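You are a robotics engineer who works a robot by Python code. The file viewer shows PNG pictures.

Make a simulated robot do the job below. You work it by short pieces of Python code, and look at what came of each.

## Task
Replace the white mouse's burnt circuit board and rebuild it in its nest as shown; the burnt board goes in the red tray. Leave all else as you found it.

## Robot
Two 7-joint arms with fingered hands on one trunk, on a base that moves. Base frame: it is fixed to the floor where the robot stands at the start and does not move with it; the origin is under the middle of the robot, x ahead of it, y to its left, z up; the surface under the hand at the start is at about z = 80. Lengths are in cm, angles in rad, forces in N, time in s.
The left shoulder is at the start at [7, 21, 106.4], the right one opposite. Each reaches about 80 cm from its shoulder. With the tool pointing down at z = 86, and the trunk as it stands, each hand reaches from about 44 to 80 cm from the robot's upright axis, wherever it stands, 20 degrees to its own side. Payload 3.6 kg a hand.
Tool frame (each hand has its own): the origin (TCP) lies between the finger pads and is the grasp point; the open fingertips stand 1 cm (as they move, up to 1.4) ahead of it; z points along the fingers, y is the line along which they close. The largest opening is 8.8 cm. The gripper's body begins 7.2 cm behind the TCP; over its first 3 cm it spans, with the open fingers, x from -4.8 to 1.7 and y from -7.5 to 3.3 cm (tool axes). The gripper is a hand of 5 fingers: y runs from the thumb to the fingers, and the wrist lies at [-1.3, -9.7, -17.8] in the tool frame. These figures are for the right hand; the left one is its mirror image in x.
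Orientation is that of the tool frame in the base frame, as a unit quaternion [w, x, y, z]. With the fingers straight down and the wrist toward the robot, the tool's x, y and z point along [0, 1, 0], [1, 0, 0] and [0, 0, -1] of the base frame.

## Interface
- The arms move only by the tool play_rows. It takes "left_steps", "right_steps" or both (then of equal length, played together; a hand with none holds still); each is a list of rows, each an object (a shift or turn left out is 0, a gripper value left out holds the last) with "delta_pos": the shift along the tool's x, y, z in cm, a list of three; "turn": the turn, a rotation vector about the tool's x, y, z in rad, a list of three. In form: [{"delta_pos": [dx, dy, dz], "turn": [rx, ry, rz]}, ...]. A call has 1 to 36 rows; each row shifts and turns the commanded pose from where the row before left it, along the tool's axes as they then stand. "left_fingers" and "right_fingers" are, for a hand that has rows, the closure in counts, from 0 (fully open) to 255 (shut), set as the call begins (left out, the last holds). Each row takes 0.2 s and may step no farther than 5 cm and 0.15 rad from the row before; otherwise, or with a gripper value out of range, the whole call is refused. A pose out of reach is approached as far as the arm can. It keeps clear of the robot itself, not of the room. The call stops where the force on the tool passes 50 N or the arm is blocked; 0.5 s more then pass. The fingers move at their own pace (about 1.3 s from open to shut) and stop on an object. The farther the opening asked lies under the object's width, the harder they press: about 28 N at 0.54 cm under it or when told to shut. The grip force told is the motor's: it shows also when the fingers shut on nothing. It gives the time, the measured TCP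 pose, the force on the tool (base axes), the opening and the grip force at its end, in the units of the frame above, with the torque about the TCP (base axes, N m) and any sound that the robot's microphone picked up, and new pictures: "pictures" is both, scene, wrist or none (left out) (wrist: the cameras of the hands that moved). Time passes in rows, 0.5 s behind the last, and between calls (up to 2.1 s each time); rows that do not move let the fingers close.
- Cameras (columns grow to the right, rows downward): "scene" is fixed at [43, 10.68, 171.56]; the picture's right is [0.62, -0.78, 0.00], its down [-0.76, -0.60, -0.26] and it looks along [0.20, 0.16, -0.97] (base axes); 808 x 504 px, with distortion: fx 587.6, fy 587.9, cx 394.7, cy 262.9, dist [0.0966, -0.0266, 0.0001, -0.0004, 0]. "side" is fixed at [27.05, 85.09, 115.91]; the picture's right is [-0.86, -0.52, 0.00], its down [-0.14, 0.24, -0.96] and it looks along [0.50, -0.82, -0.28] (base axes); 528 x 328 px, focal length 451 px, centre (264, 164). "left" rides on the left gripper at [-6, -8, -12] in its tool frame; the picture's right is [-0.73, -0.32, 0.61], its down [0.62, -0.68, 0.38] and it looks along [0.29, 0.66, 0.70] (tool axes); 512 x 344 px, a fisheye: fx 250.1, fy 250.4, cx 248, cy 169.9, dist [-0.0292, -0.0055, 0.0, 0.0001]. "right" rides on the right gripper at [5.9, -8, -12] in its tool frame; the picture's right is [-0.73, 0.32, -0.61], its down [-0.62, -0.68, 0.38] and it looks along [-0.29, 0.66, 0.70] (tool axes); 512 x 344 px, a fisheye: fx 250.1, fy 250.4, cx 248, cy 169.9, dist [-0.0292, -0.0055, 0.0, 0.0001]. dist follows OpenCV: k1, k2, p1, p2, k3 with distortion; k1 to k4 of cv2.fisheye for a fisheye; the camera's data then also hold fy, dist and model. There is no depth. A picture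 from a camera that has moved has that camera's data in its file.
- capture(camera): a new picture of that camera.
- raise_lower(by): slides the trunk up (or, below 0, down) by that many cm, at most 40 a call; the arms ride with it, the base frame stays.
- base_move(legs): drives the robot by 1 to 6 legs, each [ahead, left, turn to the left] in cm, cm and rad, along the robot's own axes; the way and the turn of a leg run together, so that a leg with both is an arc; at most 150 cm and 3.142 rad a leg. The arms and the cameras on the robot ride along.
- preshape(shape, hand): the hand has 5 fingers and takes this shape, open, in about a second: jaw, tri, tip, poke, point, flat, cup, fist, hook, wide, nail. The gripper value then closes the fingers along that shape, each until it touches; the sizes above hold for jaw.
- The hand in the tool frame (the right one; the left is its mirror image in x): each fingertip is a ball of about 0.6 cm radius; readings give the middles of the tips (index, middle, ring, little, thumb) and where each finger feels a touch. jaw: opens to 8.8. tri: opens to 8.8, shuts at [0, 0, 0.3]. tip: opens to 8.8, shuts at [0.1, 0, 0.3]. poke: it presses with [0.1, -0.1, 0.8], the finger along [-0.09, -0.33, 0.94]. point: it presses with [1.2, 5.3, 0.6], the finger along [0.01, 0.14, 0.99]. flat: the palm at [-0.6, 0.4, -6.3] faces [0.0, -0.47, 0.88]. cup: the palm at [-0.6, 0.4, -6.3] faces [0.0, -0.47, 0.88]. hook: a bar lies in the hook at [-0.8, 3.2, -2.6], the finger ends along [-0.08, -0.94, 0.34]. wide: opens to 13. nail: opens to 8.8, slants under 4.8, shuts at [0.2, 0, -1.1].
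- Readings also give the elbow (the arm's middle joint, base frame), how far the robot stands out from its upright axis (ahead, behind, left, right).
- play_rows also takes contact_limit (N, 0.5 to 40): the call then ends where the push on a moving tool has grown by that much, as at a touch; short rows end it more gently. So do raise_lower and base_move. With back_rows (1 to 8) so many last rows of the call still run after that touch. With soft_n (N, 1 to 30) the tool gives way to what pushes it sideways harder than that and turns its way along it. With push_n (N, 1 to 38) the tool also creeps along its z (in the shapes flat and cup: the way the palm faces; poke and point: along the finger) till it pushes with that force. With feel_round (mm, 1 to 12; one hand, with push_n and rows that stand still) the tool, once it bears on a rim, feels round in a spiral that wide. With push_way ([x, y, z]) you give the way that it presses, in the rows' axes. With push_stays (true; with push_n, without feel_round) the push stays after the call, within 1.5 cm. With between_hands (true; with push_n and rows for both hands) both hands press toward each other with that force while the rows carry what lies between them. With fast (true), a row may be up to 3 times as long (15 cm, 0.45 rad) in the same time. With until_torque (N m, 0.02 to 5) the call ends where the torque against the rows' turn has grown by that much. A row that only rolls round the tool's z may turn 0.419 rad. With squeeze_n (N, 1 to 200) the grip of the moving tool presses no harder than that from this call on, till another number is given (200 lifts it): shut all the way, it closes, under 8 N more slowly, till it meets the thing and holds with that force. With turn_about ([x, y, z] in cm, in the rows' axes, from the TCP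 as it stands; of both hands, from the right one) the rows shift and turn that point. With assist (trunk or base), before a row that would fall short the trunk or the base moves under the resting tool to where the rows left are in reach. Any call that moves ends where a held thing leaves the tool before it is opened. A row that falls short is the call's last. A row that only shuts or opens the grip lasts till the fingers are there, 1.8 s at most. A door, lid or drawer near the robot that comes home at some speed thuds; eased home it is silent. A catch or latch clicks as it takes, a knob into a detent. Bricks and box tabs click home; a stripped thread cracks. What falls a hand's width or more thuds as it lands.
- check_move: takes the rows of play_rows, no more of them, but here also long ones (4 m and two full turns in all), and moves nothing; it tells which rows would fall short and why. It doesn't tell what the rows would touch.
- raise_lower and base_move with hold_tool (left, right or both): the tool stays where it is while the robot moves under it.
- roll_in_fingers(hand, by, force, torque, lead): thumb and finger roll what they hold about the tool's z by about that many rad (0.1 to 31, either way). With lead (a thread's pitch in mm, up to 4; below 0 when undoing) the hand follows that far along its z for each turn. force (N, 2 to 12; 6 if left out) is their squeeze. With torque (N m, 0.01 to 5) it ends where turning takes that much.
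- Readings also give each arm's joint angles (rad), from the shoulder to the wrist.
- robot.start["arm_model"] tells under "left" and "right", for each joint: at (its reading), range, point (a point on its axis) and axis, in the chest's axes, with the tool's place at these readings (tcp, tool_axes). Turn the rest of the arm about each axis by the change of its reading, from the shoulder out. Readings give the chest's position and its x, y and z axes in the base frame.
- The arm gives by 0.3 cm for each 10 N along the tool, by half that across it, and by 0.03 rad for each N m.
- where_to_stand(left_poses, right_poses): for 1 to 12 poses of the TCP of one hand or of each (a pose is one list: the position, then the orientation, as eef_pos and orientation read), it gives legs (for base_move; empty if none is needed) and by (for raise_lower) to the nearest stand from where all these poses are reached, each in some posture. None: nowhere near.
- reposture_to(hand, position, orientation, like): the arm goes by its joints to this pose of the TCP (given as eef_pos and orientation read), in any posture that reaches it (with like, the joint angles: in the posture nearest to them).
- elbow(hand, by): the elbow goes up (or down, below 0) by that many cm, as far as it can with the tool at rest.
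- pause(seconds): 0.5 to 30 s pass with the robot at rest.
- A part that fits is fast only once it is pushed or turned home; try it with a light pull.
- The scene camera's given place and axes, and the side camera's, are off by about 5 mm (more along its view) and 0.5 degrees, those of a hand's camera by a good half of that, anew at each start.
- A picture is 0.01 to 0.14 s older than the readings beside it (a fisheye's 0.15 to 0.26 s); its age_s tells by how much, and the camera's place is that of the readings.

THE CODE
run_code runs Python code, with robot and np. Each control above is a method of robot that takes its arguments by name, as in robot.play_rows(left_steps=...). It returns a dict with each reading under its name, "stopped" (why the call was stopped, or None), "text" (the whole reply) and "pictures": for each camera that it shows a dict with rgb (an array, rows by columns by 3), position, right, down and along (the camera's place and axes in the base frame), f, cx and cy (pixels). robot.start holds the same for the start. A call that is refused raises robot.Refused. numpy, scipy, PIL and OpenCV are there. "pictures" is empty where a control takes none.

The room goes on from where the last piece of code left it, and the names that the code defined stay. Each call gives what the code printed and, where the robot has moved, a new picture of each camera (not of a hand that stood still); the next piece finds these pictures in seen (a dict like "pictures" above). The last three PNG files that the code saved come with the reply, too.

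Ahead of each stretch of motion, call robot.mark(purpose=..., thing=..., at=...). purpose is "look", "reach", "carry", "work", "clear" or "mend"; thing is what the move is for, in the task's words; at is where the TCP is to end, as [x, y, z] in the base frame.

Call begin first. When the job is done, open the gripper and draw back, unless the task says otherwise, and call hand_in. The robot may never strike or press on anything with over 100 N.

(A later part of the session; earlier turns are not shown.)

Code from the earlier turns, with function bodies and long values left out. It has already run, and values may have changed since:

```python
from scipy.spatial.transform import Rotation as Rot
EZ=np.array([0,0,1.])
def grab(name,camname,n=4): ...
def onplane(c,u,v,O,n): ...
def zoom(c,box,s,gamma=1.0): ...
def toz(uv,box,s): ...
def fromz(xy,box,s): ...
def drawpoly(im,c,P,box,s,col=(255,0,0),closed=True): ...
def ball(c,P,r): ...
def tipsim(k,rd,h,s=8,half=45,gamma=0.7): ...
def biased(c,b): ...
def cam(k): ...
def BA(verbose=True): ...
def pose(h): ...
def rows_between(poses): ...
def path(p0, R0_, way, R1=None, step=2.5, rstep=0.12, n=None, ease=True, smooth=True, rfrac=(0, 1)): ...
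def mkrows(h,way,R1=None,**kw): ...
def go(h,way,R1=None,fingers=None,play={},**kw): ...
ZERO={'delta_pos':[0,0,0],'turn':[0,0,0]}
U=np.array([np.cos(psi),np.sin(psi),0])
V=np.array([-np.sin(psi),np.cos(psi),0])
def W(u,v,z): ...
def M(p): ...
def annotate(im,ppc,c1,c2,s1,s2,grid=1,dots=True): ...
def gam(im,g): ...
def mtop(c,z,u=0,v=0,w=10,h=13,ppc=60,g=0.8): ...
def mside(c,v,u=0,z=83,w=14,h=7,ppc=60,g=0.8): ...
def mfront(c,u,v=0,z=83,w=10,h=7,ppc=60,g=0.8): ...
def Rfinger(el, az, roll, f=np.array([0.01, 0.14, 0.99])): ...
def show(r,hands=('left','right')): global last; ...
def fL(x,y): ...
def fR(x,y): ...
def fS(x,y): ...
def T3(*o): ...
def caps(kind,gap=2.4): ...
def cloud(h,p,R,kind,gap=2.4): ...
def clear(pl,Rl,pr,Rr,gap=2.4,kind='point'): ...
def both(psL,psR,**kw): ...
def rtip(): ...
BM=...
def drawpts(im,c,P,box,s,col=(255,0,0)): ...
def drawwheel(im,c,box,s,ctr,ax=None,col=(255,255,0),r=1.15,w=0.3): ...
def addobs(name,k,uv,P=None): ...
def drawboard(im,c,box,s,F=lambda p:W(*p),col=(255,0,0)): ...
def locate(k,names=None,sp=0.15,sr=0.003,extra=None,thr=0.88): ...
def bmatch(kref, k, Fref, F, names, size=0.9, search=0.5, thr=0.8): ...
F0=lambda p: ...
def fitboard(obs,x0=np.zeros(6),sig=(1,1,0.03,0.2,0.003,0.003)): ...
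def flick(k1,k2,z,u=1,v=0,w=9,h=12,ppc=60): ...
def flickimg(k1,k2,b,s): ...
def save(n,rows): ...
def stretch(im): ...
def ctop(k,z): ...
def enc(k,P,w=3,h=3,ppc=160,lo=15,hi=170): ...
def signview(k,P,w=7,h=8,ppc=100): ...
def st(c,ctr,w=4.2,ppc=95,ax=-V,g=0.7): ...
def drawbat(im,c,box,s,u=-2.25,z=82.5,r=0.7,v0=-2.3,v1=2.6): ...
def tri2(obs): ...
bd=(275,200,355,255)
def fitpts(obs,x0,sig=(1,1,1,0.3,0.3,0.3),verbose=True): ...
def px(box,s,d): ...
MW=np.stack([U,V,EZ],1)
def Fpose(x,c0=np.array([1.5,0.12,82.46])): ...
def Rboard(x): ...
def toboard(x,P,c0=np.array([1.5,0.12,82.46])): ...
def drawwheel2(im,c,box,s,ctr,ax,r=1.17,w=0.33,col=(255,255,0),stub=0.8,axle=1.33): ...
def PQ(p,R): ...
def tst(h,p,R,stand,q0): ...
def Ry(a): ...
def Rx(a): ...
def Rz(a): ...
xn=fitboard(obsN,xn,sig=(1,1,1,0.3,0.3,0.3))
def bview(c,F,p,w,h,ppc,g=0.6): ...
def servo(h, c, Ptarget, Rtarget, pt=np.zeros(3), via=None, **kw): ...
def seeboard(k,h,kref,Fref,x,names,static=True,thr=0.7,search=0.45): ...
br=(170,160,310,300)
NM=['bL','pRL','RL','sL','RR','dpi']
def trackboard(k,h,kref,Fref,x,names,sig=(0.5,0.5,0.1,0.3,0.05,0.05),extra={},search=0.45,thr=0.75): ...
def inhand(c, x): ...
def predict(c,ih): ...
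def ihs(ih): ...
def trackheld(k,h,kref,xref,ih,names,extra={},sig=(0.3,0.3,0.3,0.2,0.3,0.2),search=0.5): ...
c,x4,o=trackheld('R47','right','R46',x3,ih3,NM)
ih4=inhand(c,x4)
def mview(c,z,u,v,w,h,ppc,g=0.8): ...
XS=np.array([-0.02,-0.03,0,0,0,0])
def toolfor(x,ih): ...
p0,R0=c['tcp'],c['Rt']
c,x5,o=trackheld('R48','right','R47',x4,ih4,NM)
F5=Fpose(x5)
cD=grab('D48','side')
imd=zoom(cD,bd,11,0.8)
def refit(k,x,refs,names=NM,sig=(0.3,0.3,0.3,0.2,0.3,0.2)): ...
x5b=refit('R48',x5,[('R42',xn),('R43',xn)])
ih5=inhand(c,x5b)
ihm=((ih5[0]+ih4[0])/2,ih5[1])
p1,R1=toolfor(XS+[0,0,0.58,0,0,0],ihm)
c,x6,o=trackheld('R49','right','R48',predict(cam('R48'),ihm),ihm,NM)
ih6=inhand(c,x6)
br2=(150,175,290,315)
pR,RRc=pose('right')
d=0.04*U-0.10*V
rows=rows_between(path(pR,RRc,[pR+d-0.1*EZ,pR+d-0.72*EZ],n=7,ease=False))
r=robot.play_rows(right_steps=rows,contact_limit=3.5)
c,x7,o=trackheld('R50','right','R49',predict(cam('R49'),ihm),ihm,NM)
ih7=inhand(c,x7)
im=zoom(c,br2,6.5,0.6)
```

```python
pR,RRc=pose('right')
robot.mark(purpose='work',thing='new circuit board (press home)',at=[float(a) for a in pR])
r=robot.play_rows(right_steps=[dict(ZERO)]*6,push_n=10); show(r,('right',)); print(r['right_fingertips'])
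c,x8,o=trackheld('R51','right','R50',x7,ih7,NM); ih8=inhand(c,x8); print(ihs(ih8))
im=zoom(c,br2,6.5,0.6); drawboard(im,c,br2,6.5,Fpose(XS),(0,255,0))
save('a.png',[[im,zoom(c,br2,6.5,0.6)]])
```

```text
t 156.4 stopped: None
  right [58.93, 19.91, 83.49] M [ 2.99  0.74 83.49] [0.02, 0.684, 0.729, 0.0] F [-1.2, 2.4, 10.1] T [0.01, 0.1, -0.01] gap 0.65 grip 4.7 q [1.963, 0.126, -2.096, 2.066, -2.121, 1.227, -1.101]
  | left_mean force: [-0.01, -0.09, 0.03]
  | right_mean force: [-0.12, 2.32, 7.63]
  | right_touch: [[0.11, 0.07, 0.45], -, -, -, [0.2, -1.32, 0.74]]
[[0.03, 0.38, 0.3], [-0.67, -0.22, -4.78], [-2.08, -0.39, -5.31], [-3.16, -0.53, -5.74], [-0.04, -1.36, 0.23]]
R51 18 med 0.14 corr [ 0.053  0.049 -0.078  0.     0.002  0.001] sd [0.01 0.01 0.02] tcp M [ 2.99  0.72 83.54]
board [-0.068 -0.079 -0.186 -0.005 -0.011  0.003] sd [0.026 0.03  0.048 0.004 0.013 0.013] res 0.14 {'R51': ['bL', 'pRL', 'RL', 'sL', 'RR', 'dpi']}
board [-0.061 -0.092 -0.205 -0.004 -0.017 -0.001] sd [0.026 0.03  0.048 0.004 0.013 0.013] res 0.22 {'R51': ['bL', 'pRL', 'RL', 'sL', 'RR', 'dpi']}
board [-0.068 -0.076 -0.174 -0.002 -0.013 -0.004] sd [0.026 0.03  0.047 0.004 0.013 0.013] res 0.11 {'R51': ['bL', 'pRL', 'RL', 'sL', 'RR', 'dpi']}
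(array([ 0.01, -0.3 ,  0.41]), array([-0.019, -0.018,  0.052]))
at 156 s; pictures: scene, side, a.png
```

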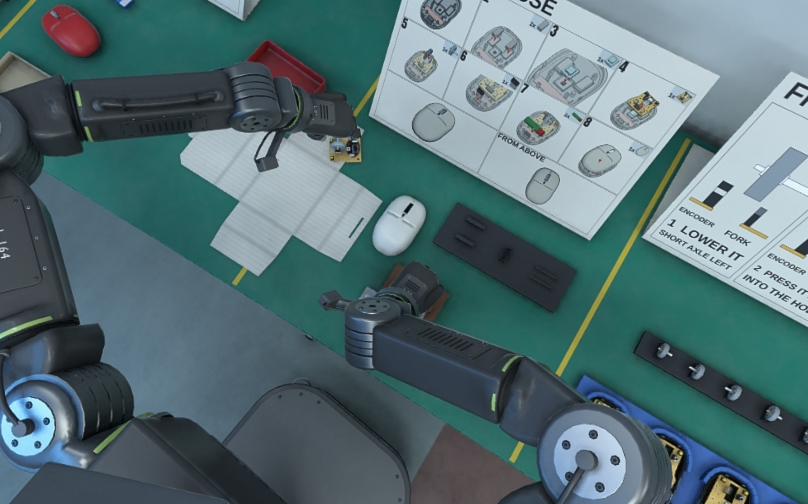

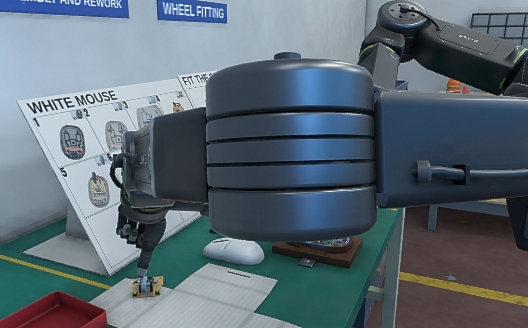

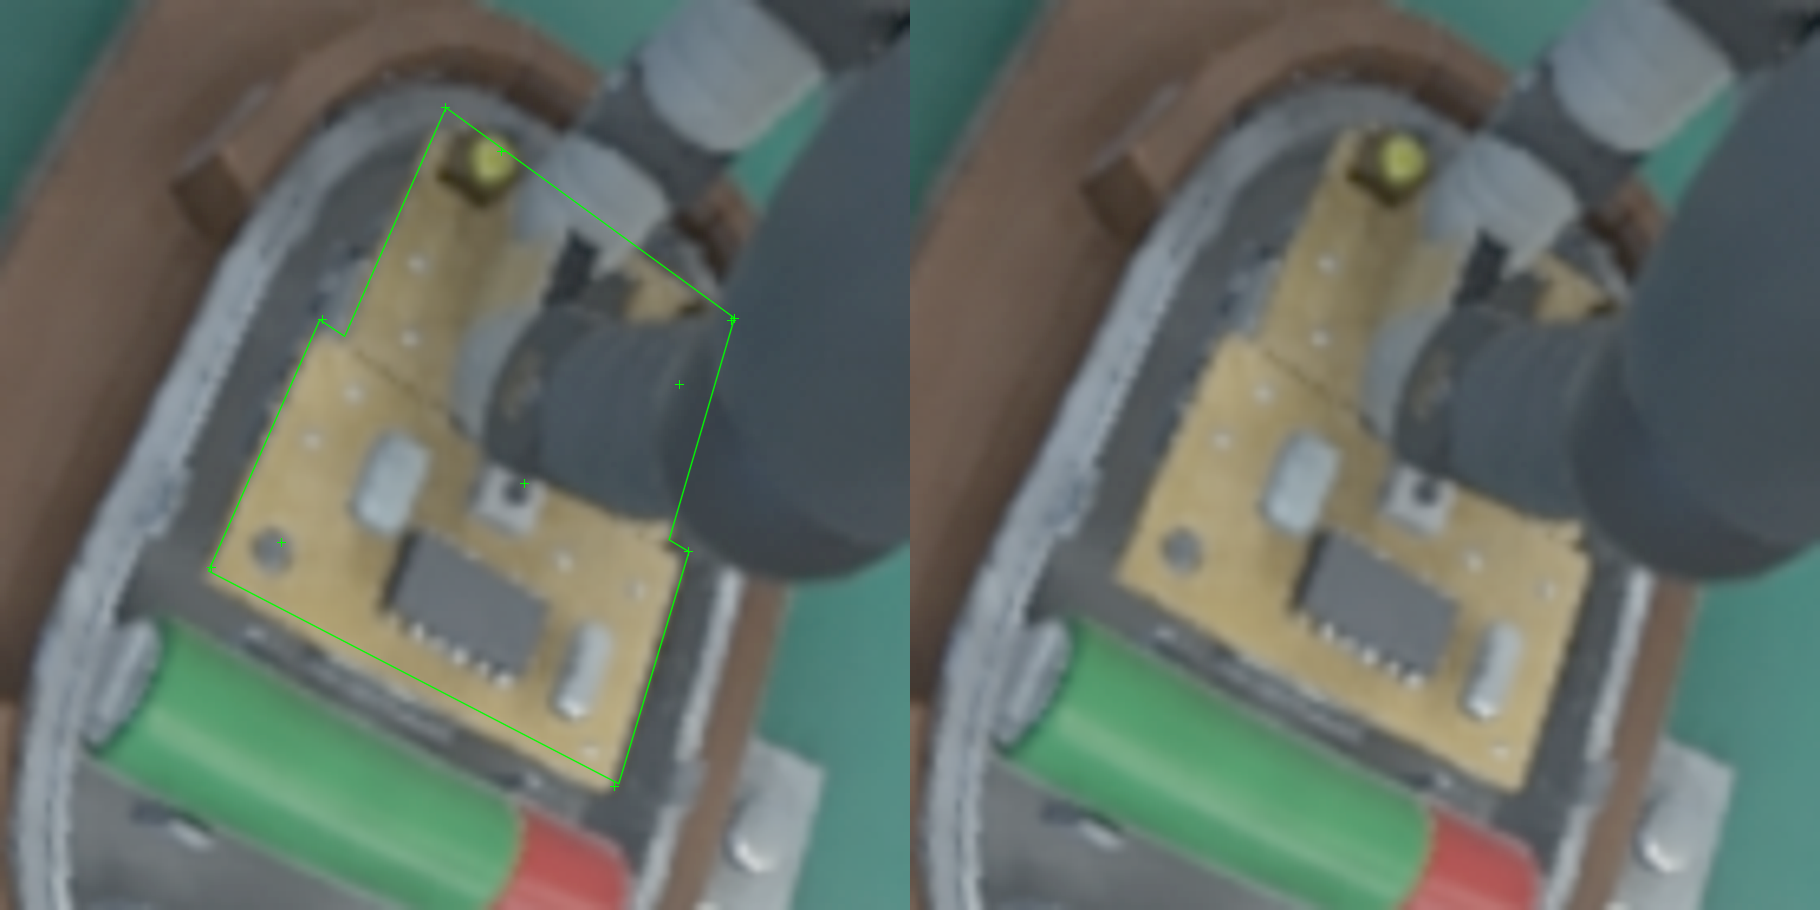

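```python
pR,RRc=pose('right')
robot.mark(purpose='work',thing='new circuit board (light pull check)',at=[float(a) for a in pR+0.25*EZ])
rows=rows_between(path(pR,RRc,[pR+0.55*EZ+0.05*V],n=4))
r=robot.play_rows(right_steps=rows); show(r,('right',)); print(r['right_fingertips'])
c,x9,o=trackheld('R52','right','R51',x8,ih8,NM); ih9=inhand(c,x9); print(ihs(ih9))
ims=[]
for k in('R51','R52'): ims.append(mview(cam(k),82.4,0.5,1.0,6.5,10.5,100,0.7))
save('a.png',[ims])
```

```text
t 157.3 stopped: None
  right [58.94, 19.97, 83.54] M [ 3.01  0.8  83.54] [0.021, 0.683, 0.73, -0.001] F [-0.4, -0.2, 1.2] T [0.05, 0.0, -0.03] gap 0.72 grip 4.9 q [1.965, 0.122, -2.093, 2.066, -2.115, 1.232, -1.103]
  | right_touch: [[0.08, 0.13, 0.42], -, -, -, [0.05, -0.92, 0.31]]
[[0.03, 0.38, 0.3], [-0.67, -0.22, -4.78], [-2.08, -0.39, -5.31], [-3.16, -0.53, -5.74], [-0.04, -1.36, 0.23]]
R52 18 med 0.13 corr [ 0.054  0.05  -0.112  0.001  0.003 -0.002] sd [0.01 0.01 0.02] tcp M [ 3.    0.78 83.55]
board [-0.074 -0.063 -0.156 -0.005 -0.013 -0.008] sd [0.026 0.03  0.047 0.004 0.013 0.013] res 0.24 {'R52': ['bL', 'pRL', 'RL', 'sL', 'RR', 'dpi']}
board [-0.06  -0.064 -0.177 -0.002 -0.012 -0.003] sd [0.026 0.03  0.048 0.004 0.013 0.013] res 0.31 {'R52': ['bL', 'pRL', 'RL', 'sL', 'RR', 'dpi']}
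board [-0.073 -0.051 -0.145 -0.003 -0.008 -0.   ] sd [0.026 0.03  0.047 0.004 0.013 0.013] res 0.23 {'R52': ['bL', 'pRL', 'RL', 'sL', 'RR', 'dpi']}
(array([-0.03, -0.31,  0.4 ]), array([-0.023, -0.025,  0.052]))
at 157 s; pictures: scene, side, a.png
```

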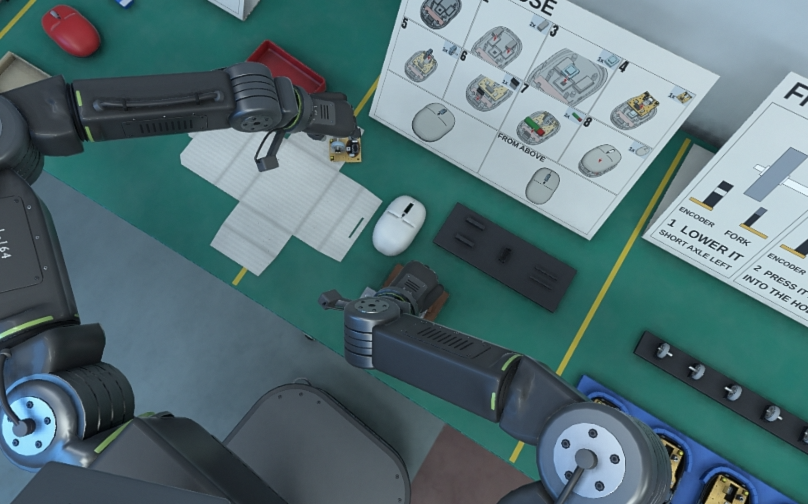

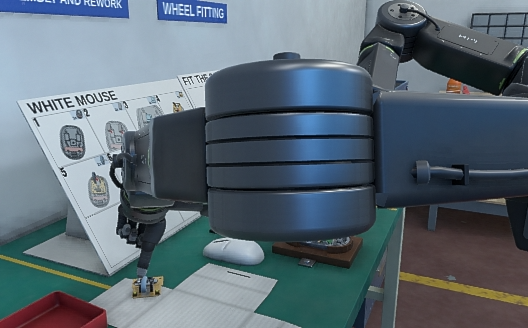

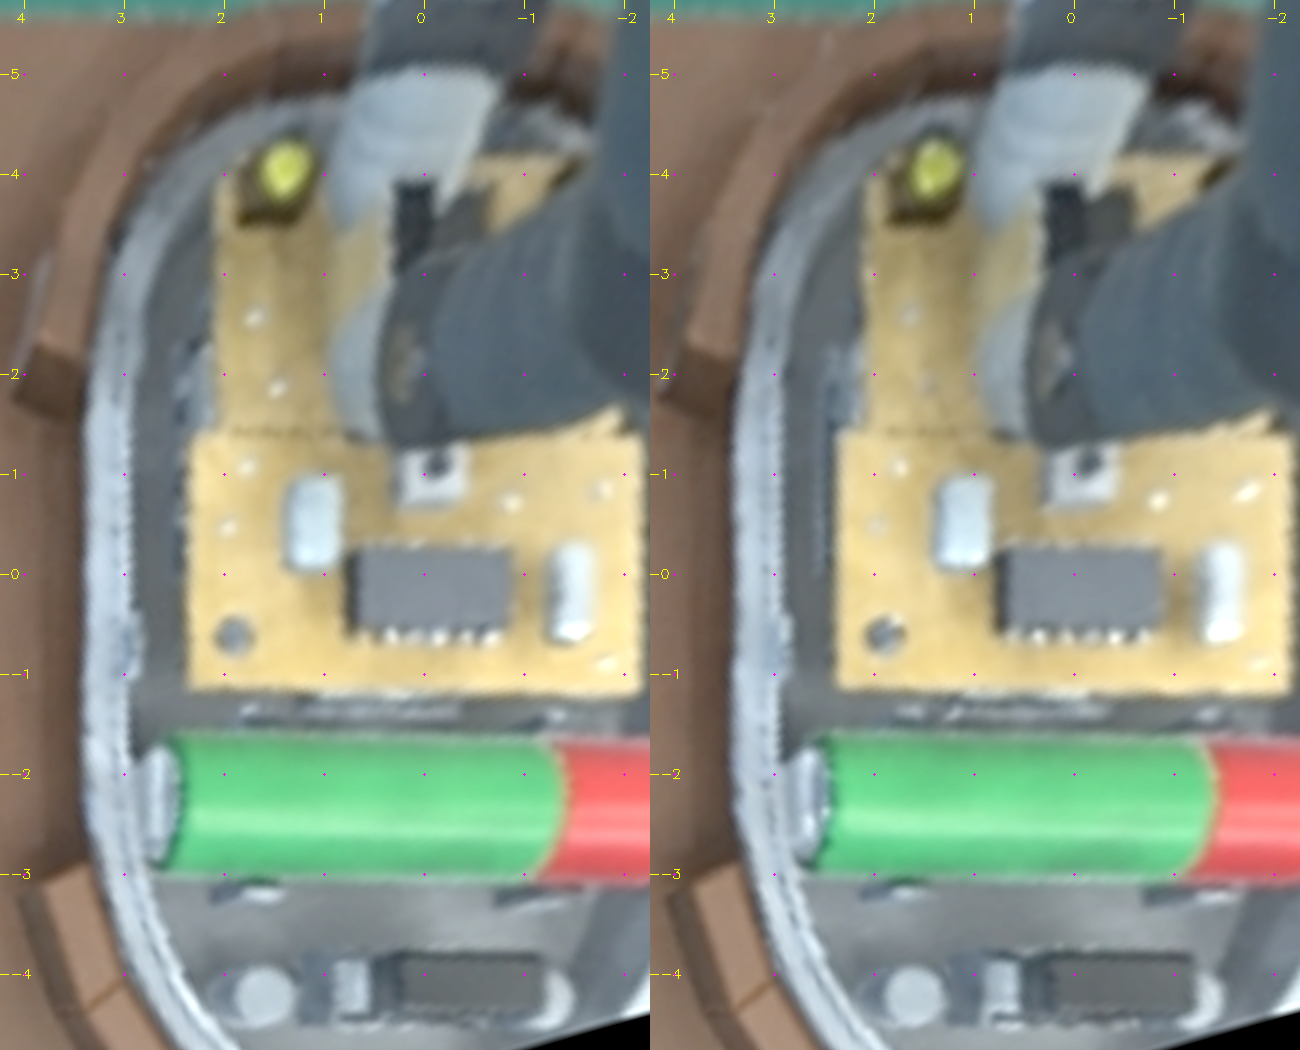

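```python
pR,RRc=pose('right')
rows=rows_between(path(pR,RRc,[pR+0.38*EZ],n=3))
r=robot.play_rows(right_steps=rows); show(r,('right',)); print(r['right_fingertips'])
c,x10,o=trackheld('R53','right','R52',x9,ih9,NM); ih10=inhand(c,x10); print(ihs(ih10))
ims=[]
for k in('R52','R53'): ims.append(mview(cam(k),82.4,0.5,1.0,6.5,10.5,100,0.7))
save('a.png',[ims])
```

```text
t 158.3 stopped: None
  right [58.99, 19.91, 84.13] M [ 3.05  0.73 84.13] [0.021, 0.684, 0.73, 0.0] F [-0.1, -0.1, 0.5] T [0.01, -0.02, 0.01] gap 0.72 grip 5.4 q [1.976, 0.126, -2.084, 2.07, -2.105, 1.234, -1.108]
  | right_touch: [[0.12, 0.01, 0.38], -, -, -, [0.03, -0.89, 0.27]]
[[0.03, 0.38, 0.3], [-0.67, -0.22, -4.78], [-2.08, -0.39, -5.31], [-3.16, -0.53, -5.74], [-0.04, -1.36, 0.23]]
R53 19 med 0.15 corr [ 0.013  0.155 -0.231  0.     0.002  0.001] sd [0.01 0.01 0.02] tcp M [ 3.02  0.82 84.02]
board [-0.037 -0.07   0.229  0.046  0.013  0.002] sd [0.026 0.03  0.048 0.004 0.012 0.012] res 0.89 {'R53': ['bL', 'pRL', 'RL', 'sL', 'RR', 'dpi']}
board [-0.011 -0.092  0.193  0.051  0.002 -0.005] sd [0.026 0.031 0.048 0.005 0.012 0.013] res 1.43 {'R53': ['bL', 'pRL', 'RL', 'sL', 'RR', 'dpi']}
board [-0.004 -0.096  0.173  0.054  0.003 -0.007] sd [0.026 0.031 0.048 0.005 0.012 0.013] res 1.51 {'R53': ['bL', 'pRL', 'RL', 'sL', 'RR', 'dpi']}
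(array([-0.06, -0.31,  0.53]), array([-0.018, -0.037,  0.107]))
at 158 s; pictures: scene, right, side, a.png
```

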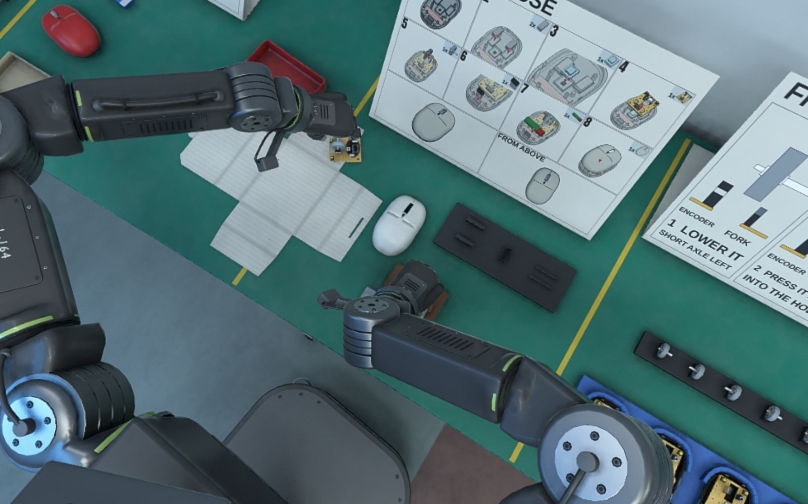

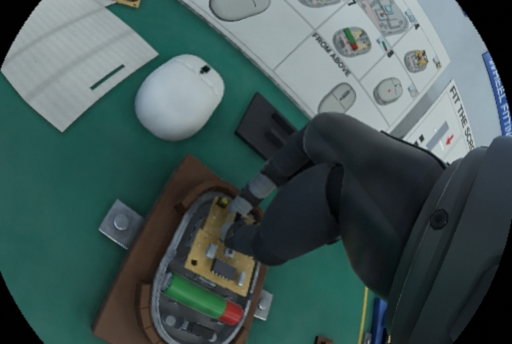

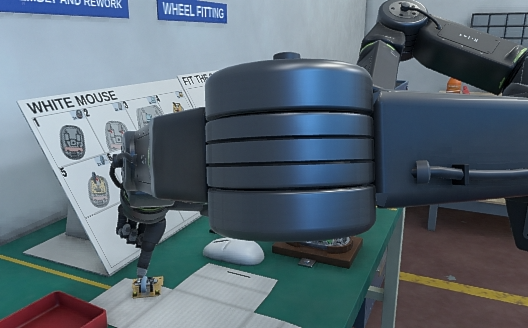

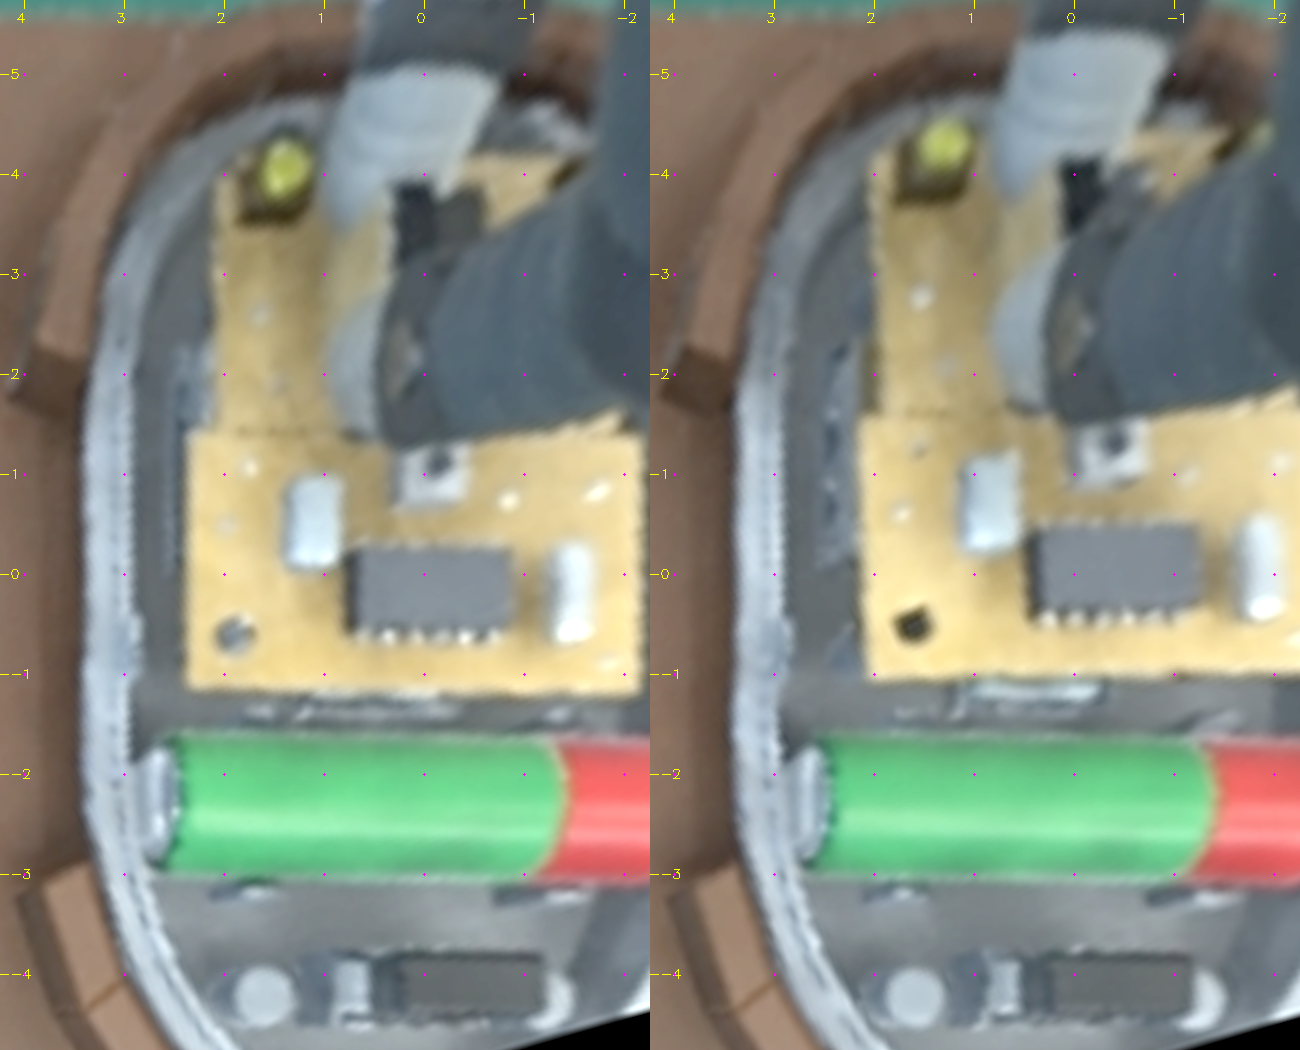

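```python
pR,RRc=pose('right'); R1=Rz(-0.055)@RRc; pe=pR+RRc@ih9[0]
pa=pe-R1@ih9[0]-0.04*V
robot.mark(purpose='carry',thing='new circuit board',at=[float(a) for a in pa-0.5*EZ])
ps=path(pR,RRc,[pa],R1,n=2,ease=False); ps+=[ps[-1]]; ps+=path(pa,R1,[pa-0.8*EZ],n=7,ease=False)[1:]
r=robot.play_rows(right_steps=rows_between(ps),contact_limit=3.5); show(r,('right',))
c,x11,o=trackheld('R54','right','R52',x9,ih10,NM); ih11=inhand(c,x11); print(ihs(ih11))
ims=[]
for k in('R52','R54'): ims.append(mview(cam(k),82.4,0.5,1.0,6.5,10.5,100,0.7))
save('a.png',[ims])
```

```text
t 160.8 stopped: stopped in row 10 (right hand): the force on the tool changed by as much as was asked; the commanded pose now lies on the row's line, as far along as the tool got
  right [58.92, 19.91, 83.75] M [ 2.98  0.74 83.75] [0.02, 0.704, 0.71, -0.003] F [0.2, 1.3, 1.2] T [-0.01, -0.02, -0.01] gap 0.73 grip 4.9 q [1.963, 0.108, -2.082, 2.054, -2.084, 1.267, -1.07]
  | right_touch: [[0.09, 0.11, 0.38], -, -, -, [0.0, -0.86, 0.36]]
  | stopped in row 10 (right hand): the force on the tool changed by as much as was asked; the commanded pose now lies on the row's line, as far along as the tool got
R54 18 med 0.15 corr [ 0.046  0.076 -0.14  -0.     0.001 -0.   ] sd [0.01 0.01 0.02] tcp M [ 2.97  0.75 83.73]
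board [-0.128 -0.051  0.073 -0.017 -0.094  0.011] sd [0.025 0.032 0.047 0.005 0.015 0.014] res 0.67 {'R54': ['bL', 'pRL', 'RL', 'sL', 'RR', 'dpi']}
board [-0.122 -0.051  0.077 -0.017 -0.097  0.   ] sd [0.025 0.032 0.047 0.005 0.015 0.015] res 0.52 {'R54': ['bL', 'pRL', 'RL', 'sL', 'RR', 'dpi']}
board [-0.13  -0.048  0.086 -0.012 -0.086 -0.002] sd [0.025 0.032 0.047 0.005 0.015 0.014] res 0.62 {'R54': ['bL', 'pRL', 'RL', 'sL', 'RR', 'dpi']}
(array([ 0.03, -0.34,  0.4 ]), array([-0.014,  0.05 ,  0.1  ]))
at 161 s; pictures: scene, right, side, a.png
```

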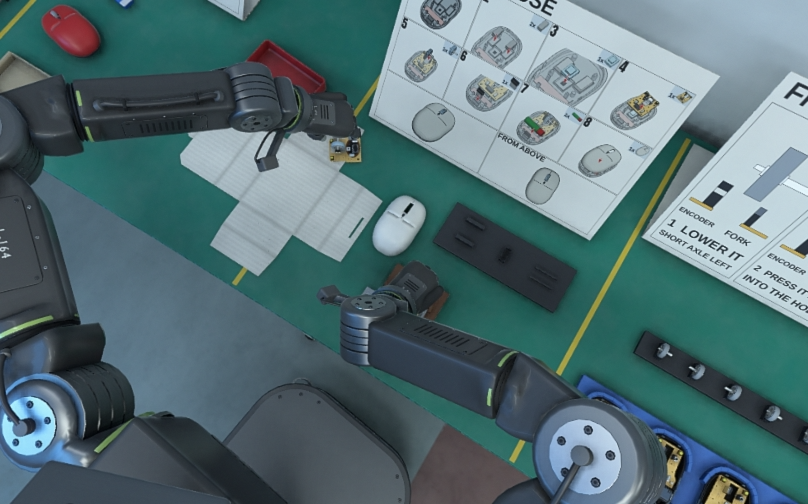

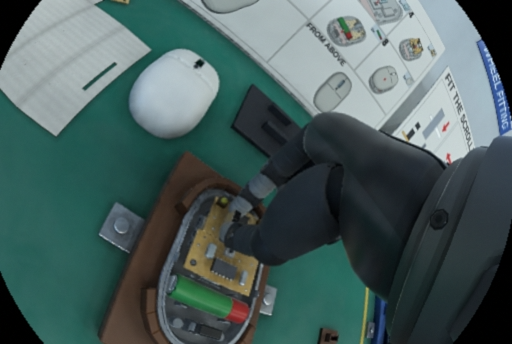

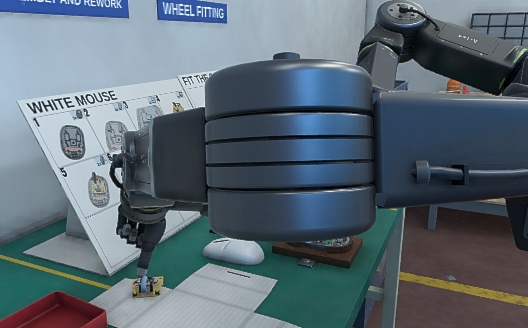

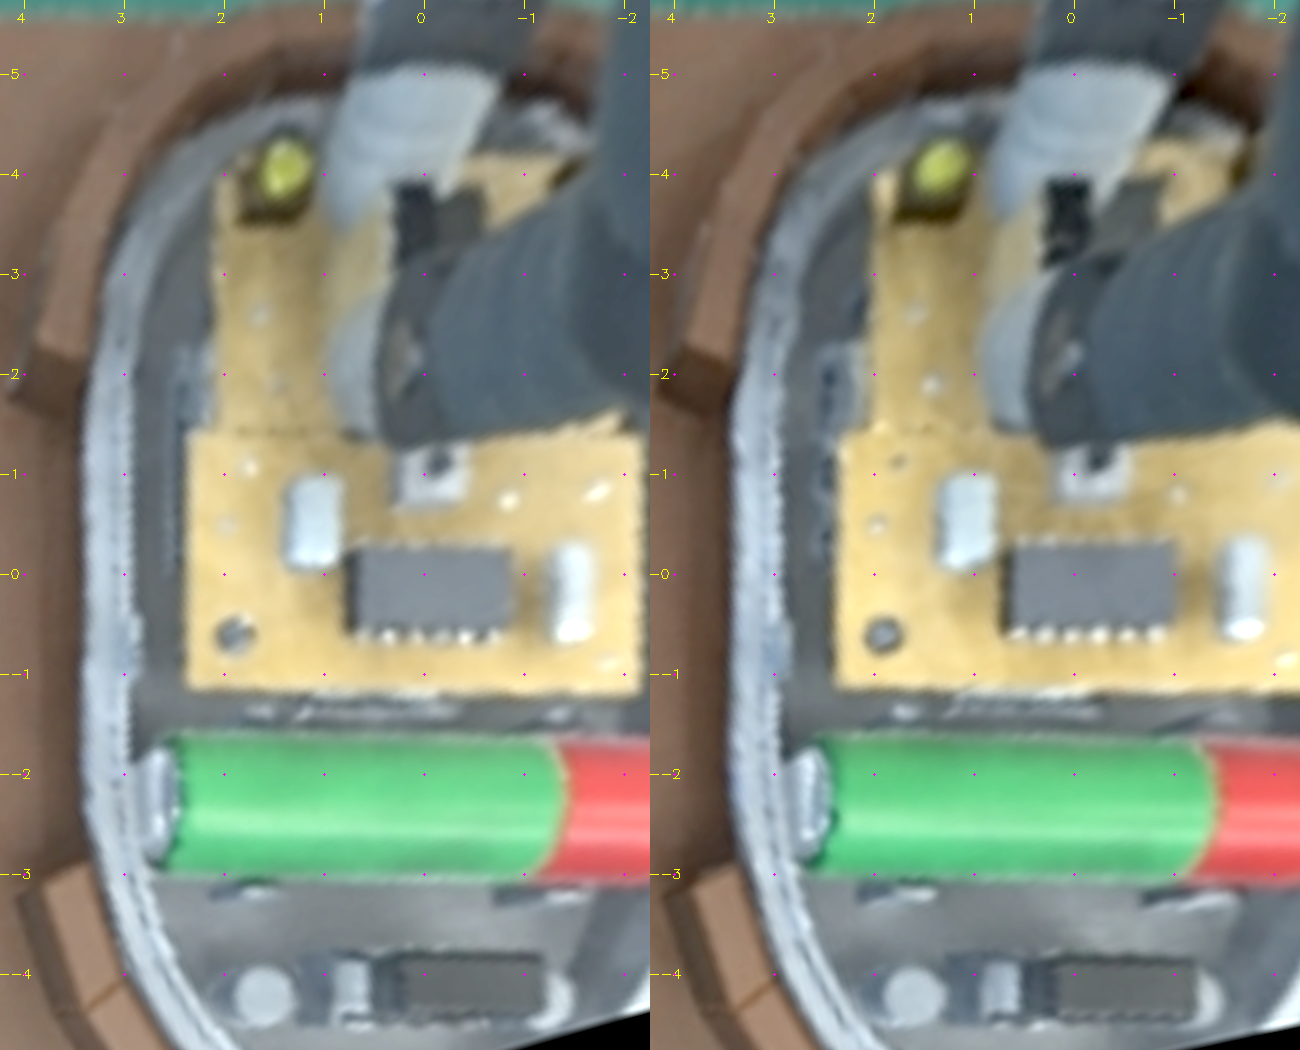

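```python
for n in('pRL','pFR'): print(n,M(Fpose(x9)(BM[n])).round(2),M(Fpose(x11)(BM[n])).round(2))
pR,RRc=pose('right'); piv=pR+(Fpose(x11)(BM['pRL'])-c['tcp'])
dR=Rz(0.022)@Rot.from_rotvec(U*0.09).as_matrix(); p1=piv+dR@(pR-piv); print(M(p1)-M(pR))
robot.mark(purpose='work',thing='new circuit board (press home)',at=[float(a) for a in p1])
p1[2]=pR[2]
ps=path(pR,RRc,[p1],dR@RRc,n=4,ease=False); ps+=[ps[-1]]*3
r=robot.play_rows(right_steps=rows_between(ps),push_n=5); show(r,('right',))
c,x12,o=trackheld('R55','right','R52',x9,ih11,NM); ih12=inhand(c,x12); print(ihs(ih12))
ims=[]
for k in('R52','R55'): ims.append(mview(cam(k),82.4,0.5,1.0,6.5,10.5,100,0.7))
save('a.png',[ims])
```

```text
pRL [-0.59  1.89 82.35] [-0.63  1.91 82.43]
pFR [ 3.04 -1.52 82.31] [ 2.97 -1.53 82.67]
[ 0.02712909 -0.03289426 -0.1095719 ]
t 162.4 stopped: None
  right [59.03, 19.88, 83.46] M [ 3.09  0.7  83.46] [-0.016, 0.695, 0.719, 0.028] F [-0.2, 0.9, 3.6] T [0.01, 0.02, 0.03] gap 0.73 grip 6.0 q [1.941, 0.18, -2.087, 2.096, -2.169, 1.199, -1.037]
  | left_mean force: [-0.05, 0.01, -0.06]
  | right_mean force: [0.4, 1.72, 2.95]
  | right_touch: [[0.14, 0.08, 0.44], -, -, -, [0.05, -0.92, 0.29]]
R55 18 med 0.12 corr [-0.04   0.036  0.01  -0.    -0.    -0.001] sd [0.01 0.01 0.02] tcp M [ 2.99  0.68 83.59]
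board [-0.103 -0.054 -0.02  -0.007 -0.07   0.007] sd [0.026 0.027 0.048 0.005 0.017 0.016] res 0.47 {'R55': ['bL', 'pRL', 'RL', 'sL', 'RR', 'dpi']}
board [-0.091 -0.064 -0.043 -0.009 -0.077  0.001] sd [0.026 0.027 0.048 0.005 0.018 0.017] res 0.5 {'R55': ['bL', 'pRL', 'RL', 'sL', 'RR', 'dpi']}
board [-0.089 -0.069 -0.05  -0.007 -0.072  0.001] sd [0.026 0.027 0.048 0.005 0.018 0.017] res 0.45 {'R55': ['bL', 'pRL', 'RL', 'sL', 'RR', 'dpi']}
(array([ 0.05, -0.31,  0.39]), array([-0.018,  0.131,  0.08 ]))
at 162 s; pictures: scene, right, side, a.png
```

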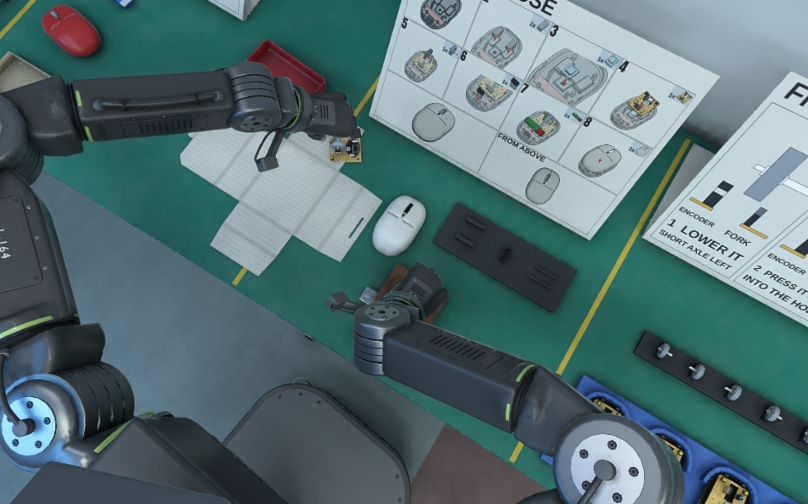

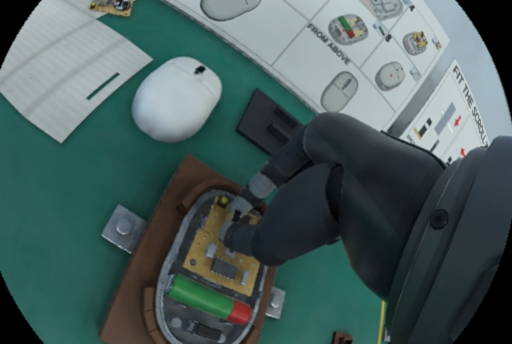

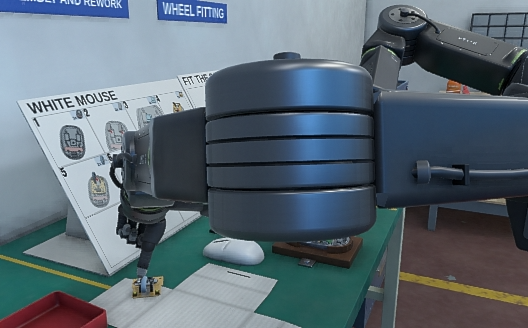

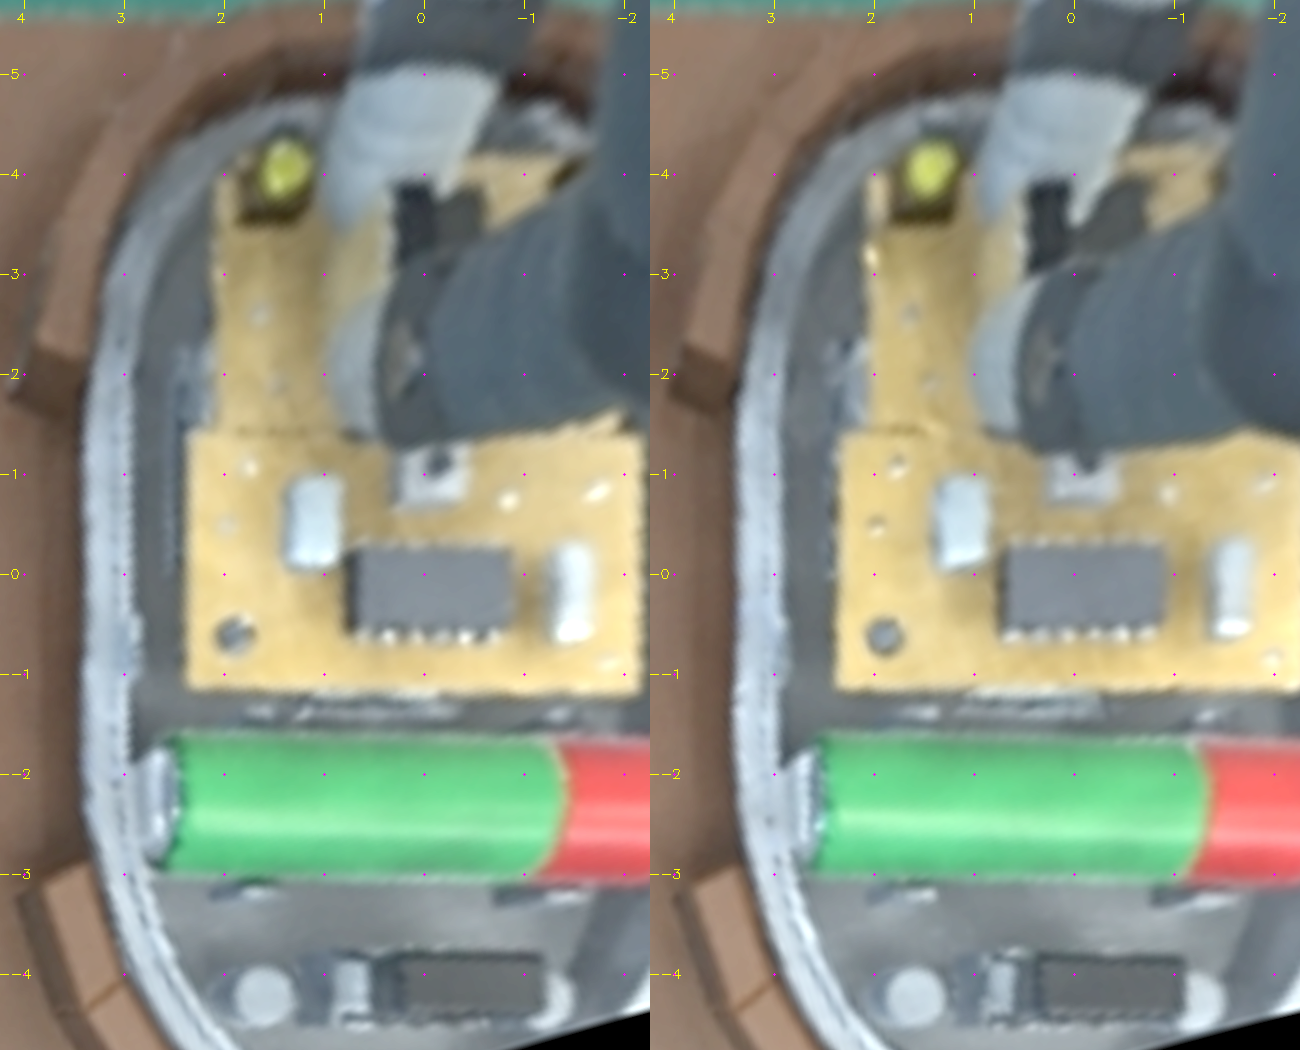

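```python
pR,RRc=pose('right')
ps=path(pR,RRc,[pR+0.22*V+0.05*U],n=5,ease=False); ps+=[ps[-1]]*2
r=robot.play_rows(right_steps=rows_between(ps),push_n=5,push_way=[float(a) for a in RRc.T@-EZ]); show(r,('right',))
c,x13,o=trackheld('R56','right','R52',x9,ih12,NM); ih13=inhand(c,x13); print(ihs(ih13))
for n in('pRL','pFR'): print(n,M(Fpose(x9)(BM[n])).round(2),M(Fpose(x13)(BM[n])).round(2))
ims=[]
for k in('R52','R56'): ims.append(mview(cam(k),82.4,0.5,0.3,8,10.5,100,0.7))
save('a.png',[ims])
```

```text
t 164.0 stopped: None
  right [58.93, 19.91, 83.51] M [ 2.99  0.74 83.51] [-0.016, 0.695, 0.718, 0.027] F [-1.0, -1.0, 5.8] T [-0.01, 0.0, 0.01] gap 0.71 grip 5.3 q [1.939, 0.175, -2.086, 2.089, -2.168, 1.199, -1.038]
  | left_mean force: [-0.24, -0.39, 0.22]
  | right_mean force: [-0.47, -1.58, 4.79]
  | right_touch: [[0.15, 0.1, 0.41], -, -, -, [0.03, -1.09, 0.47]]
R56 19 med 0.13 corr [ 0.102  0.161 -0.116  0.    -0.001  0.   ] sd [0.01 0.01 0.02] tcp M [ 3.05  0.83 83.52]
board [-0.048  0.028 -0.157  0.004  0.    -0.005] sd [0.025 0.027 0.049 0.004 0.015 0.015] res 0.48 {'R56': ['bL', 'pRL', 'RL', 'sL', 'RR', 'dpi']}
board [-0.071  0.042 -0.112  0.001  0.    -0.007] sd [0.025 0.027 0.049 0.004 0.015 0.015] res 0.54 {'R56': ['bL', 'pRL', 'RL', 'sL', 'RR', 'dpi']}
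board [-0.064  0.043 -0.141 -0.     0.006  0.009] sd [0.025 0.027 0.049 0.004 0.014 0.014] res 0.46 {'R56': ['bL', 'pRL', 'RL', 'sL', 'RR', 'dpi']}
(array([-0.04, -0.34,  0.36]), array([-0.029,  0.053,  0.086]))
pRL [-0.59  1.89 82.35] [-0.58  1.98 82.39]
pFR [ 3.04 -1.52 82.31] [ 3.06 -1.42 82.28]
at 164 s; pictures: scene, side, a.png
```

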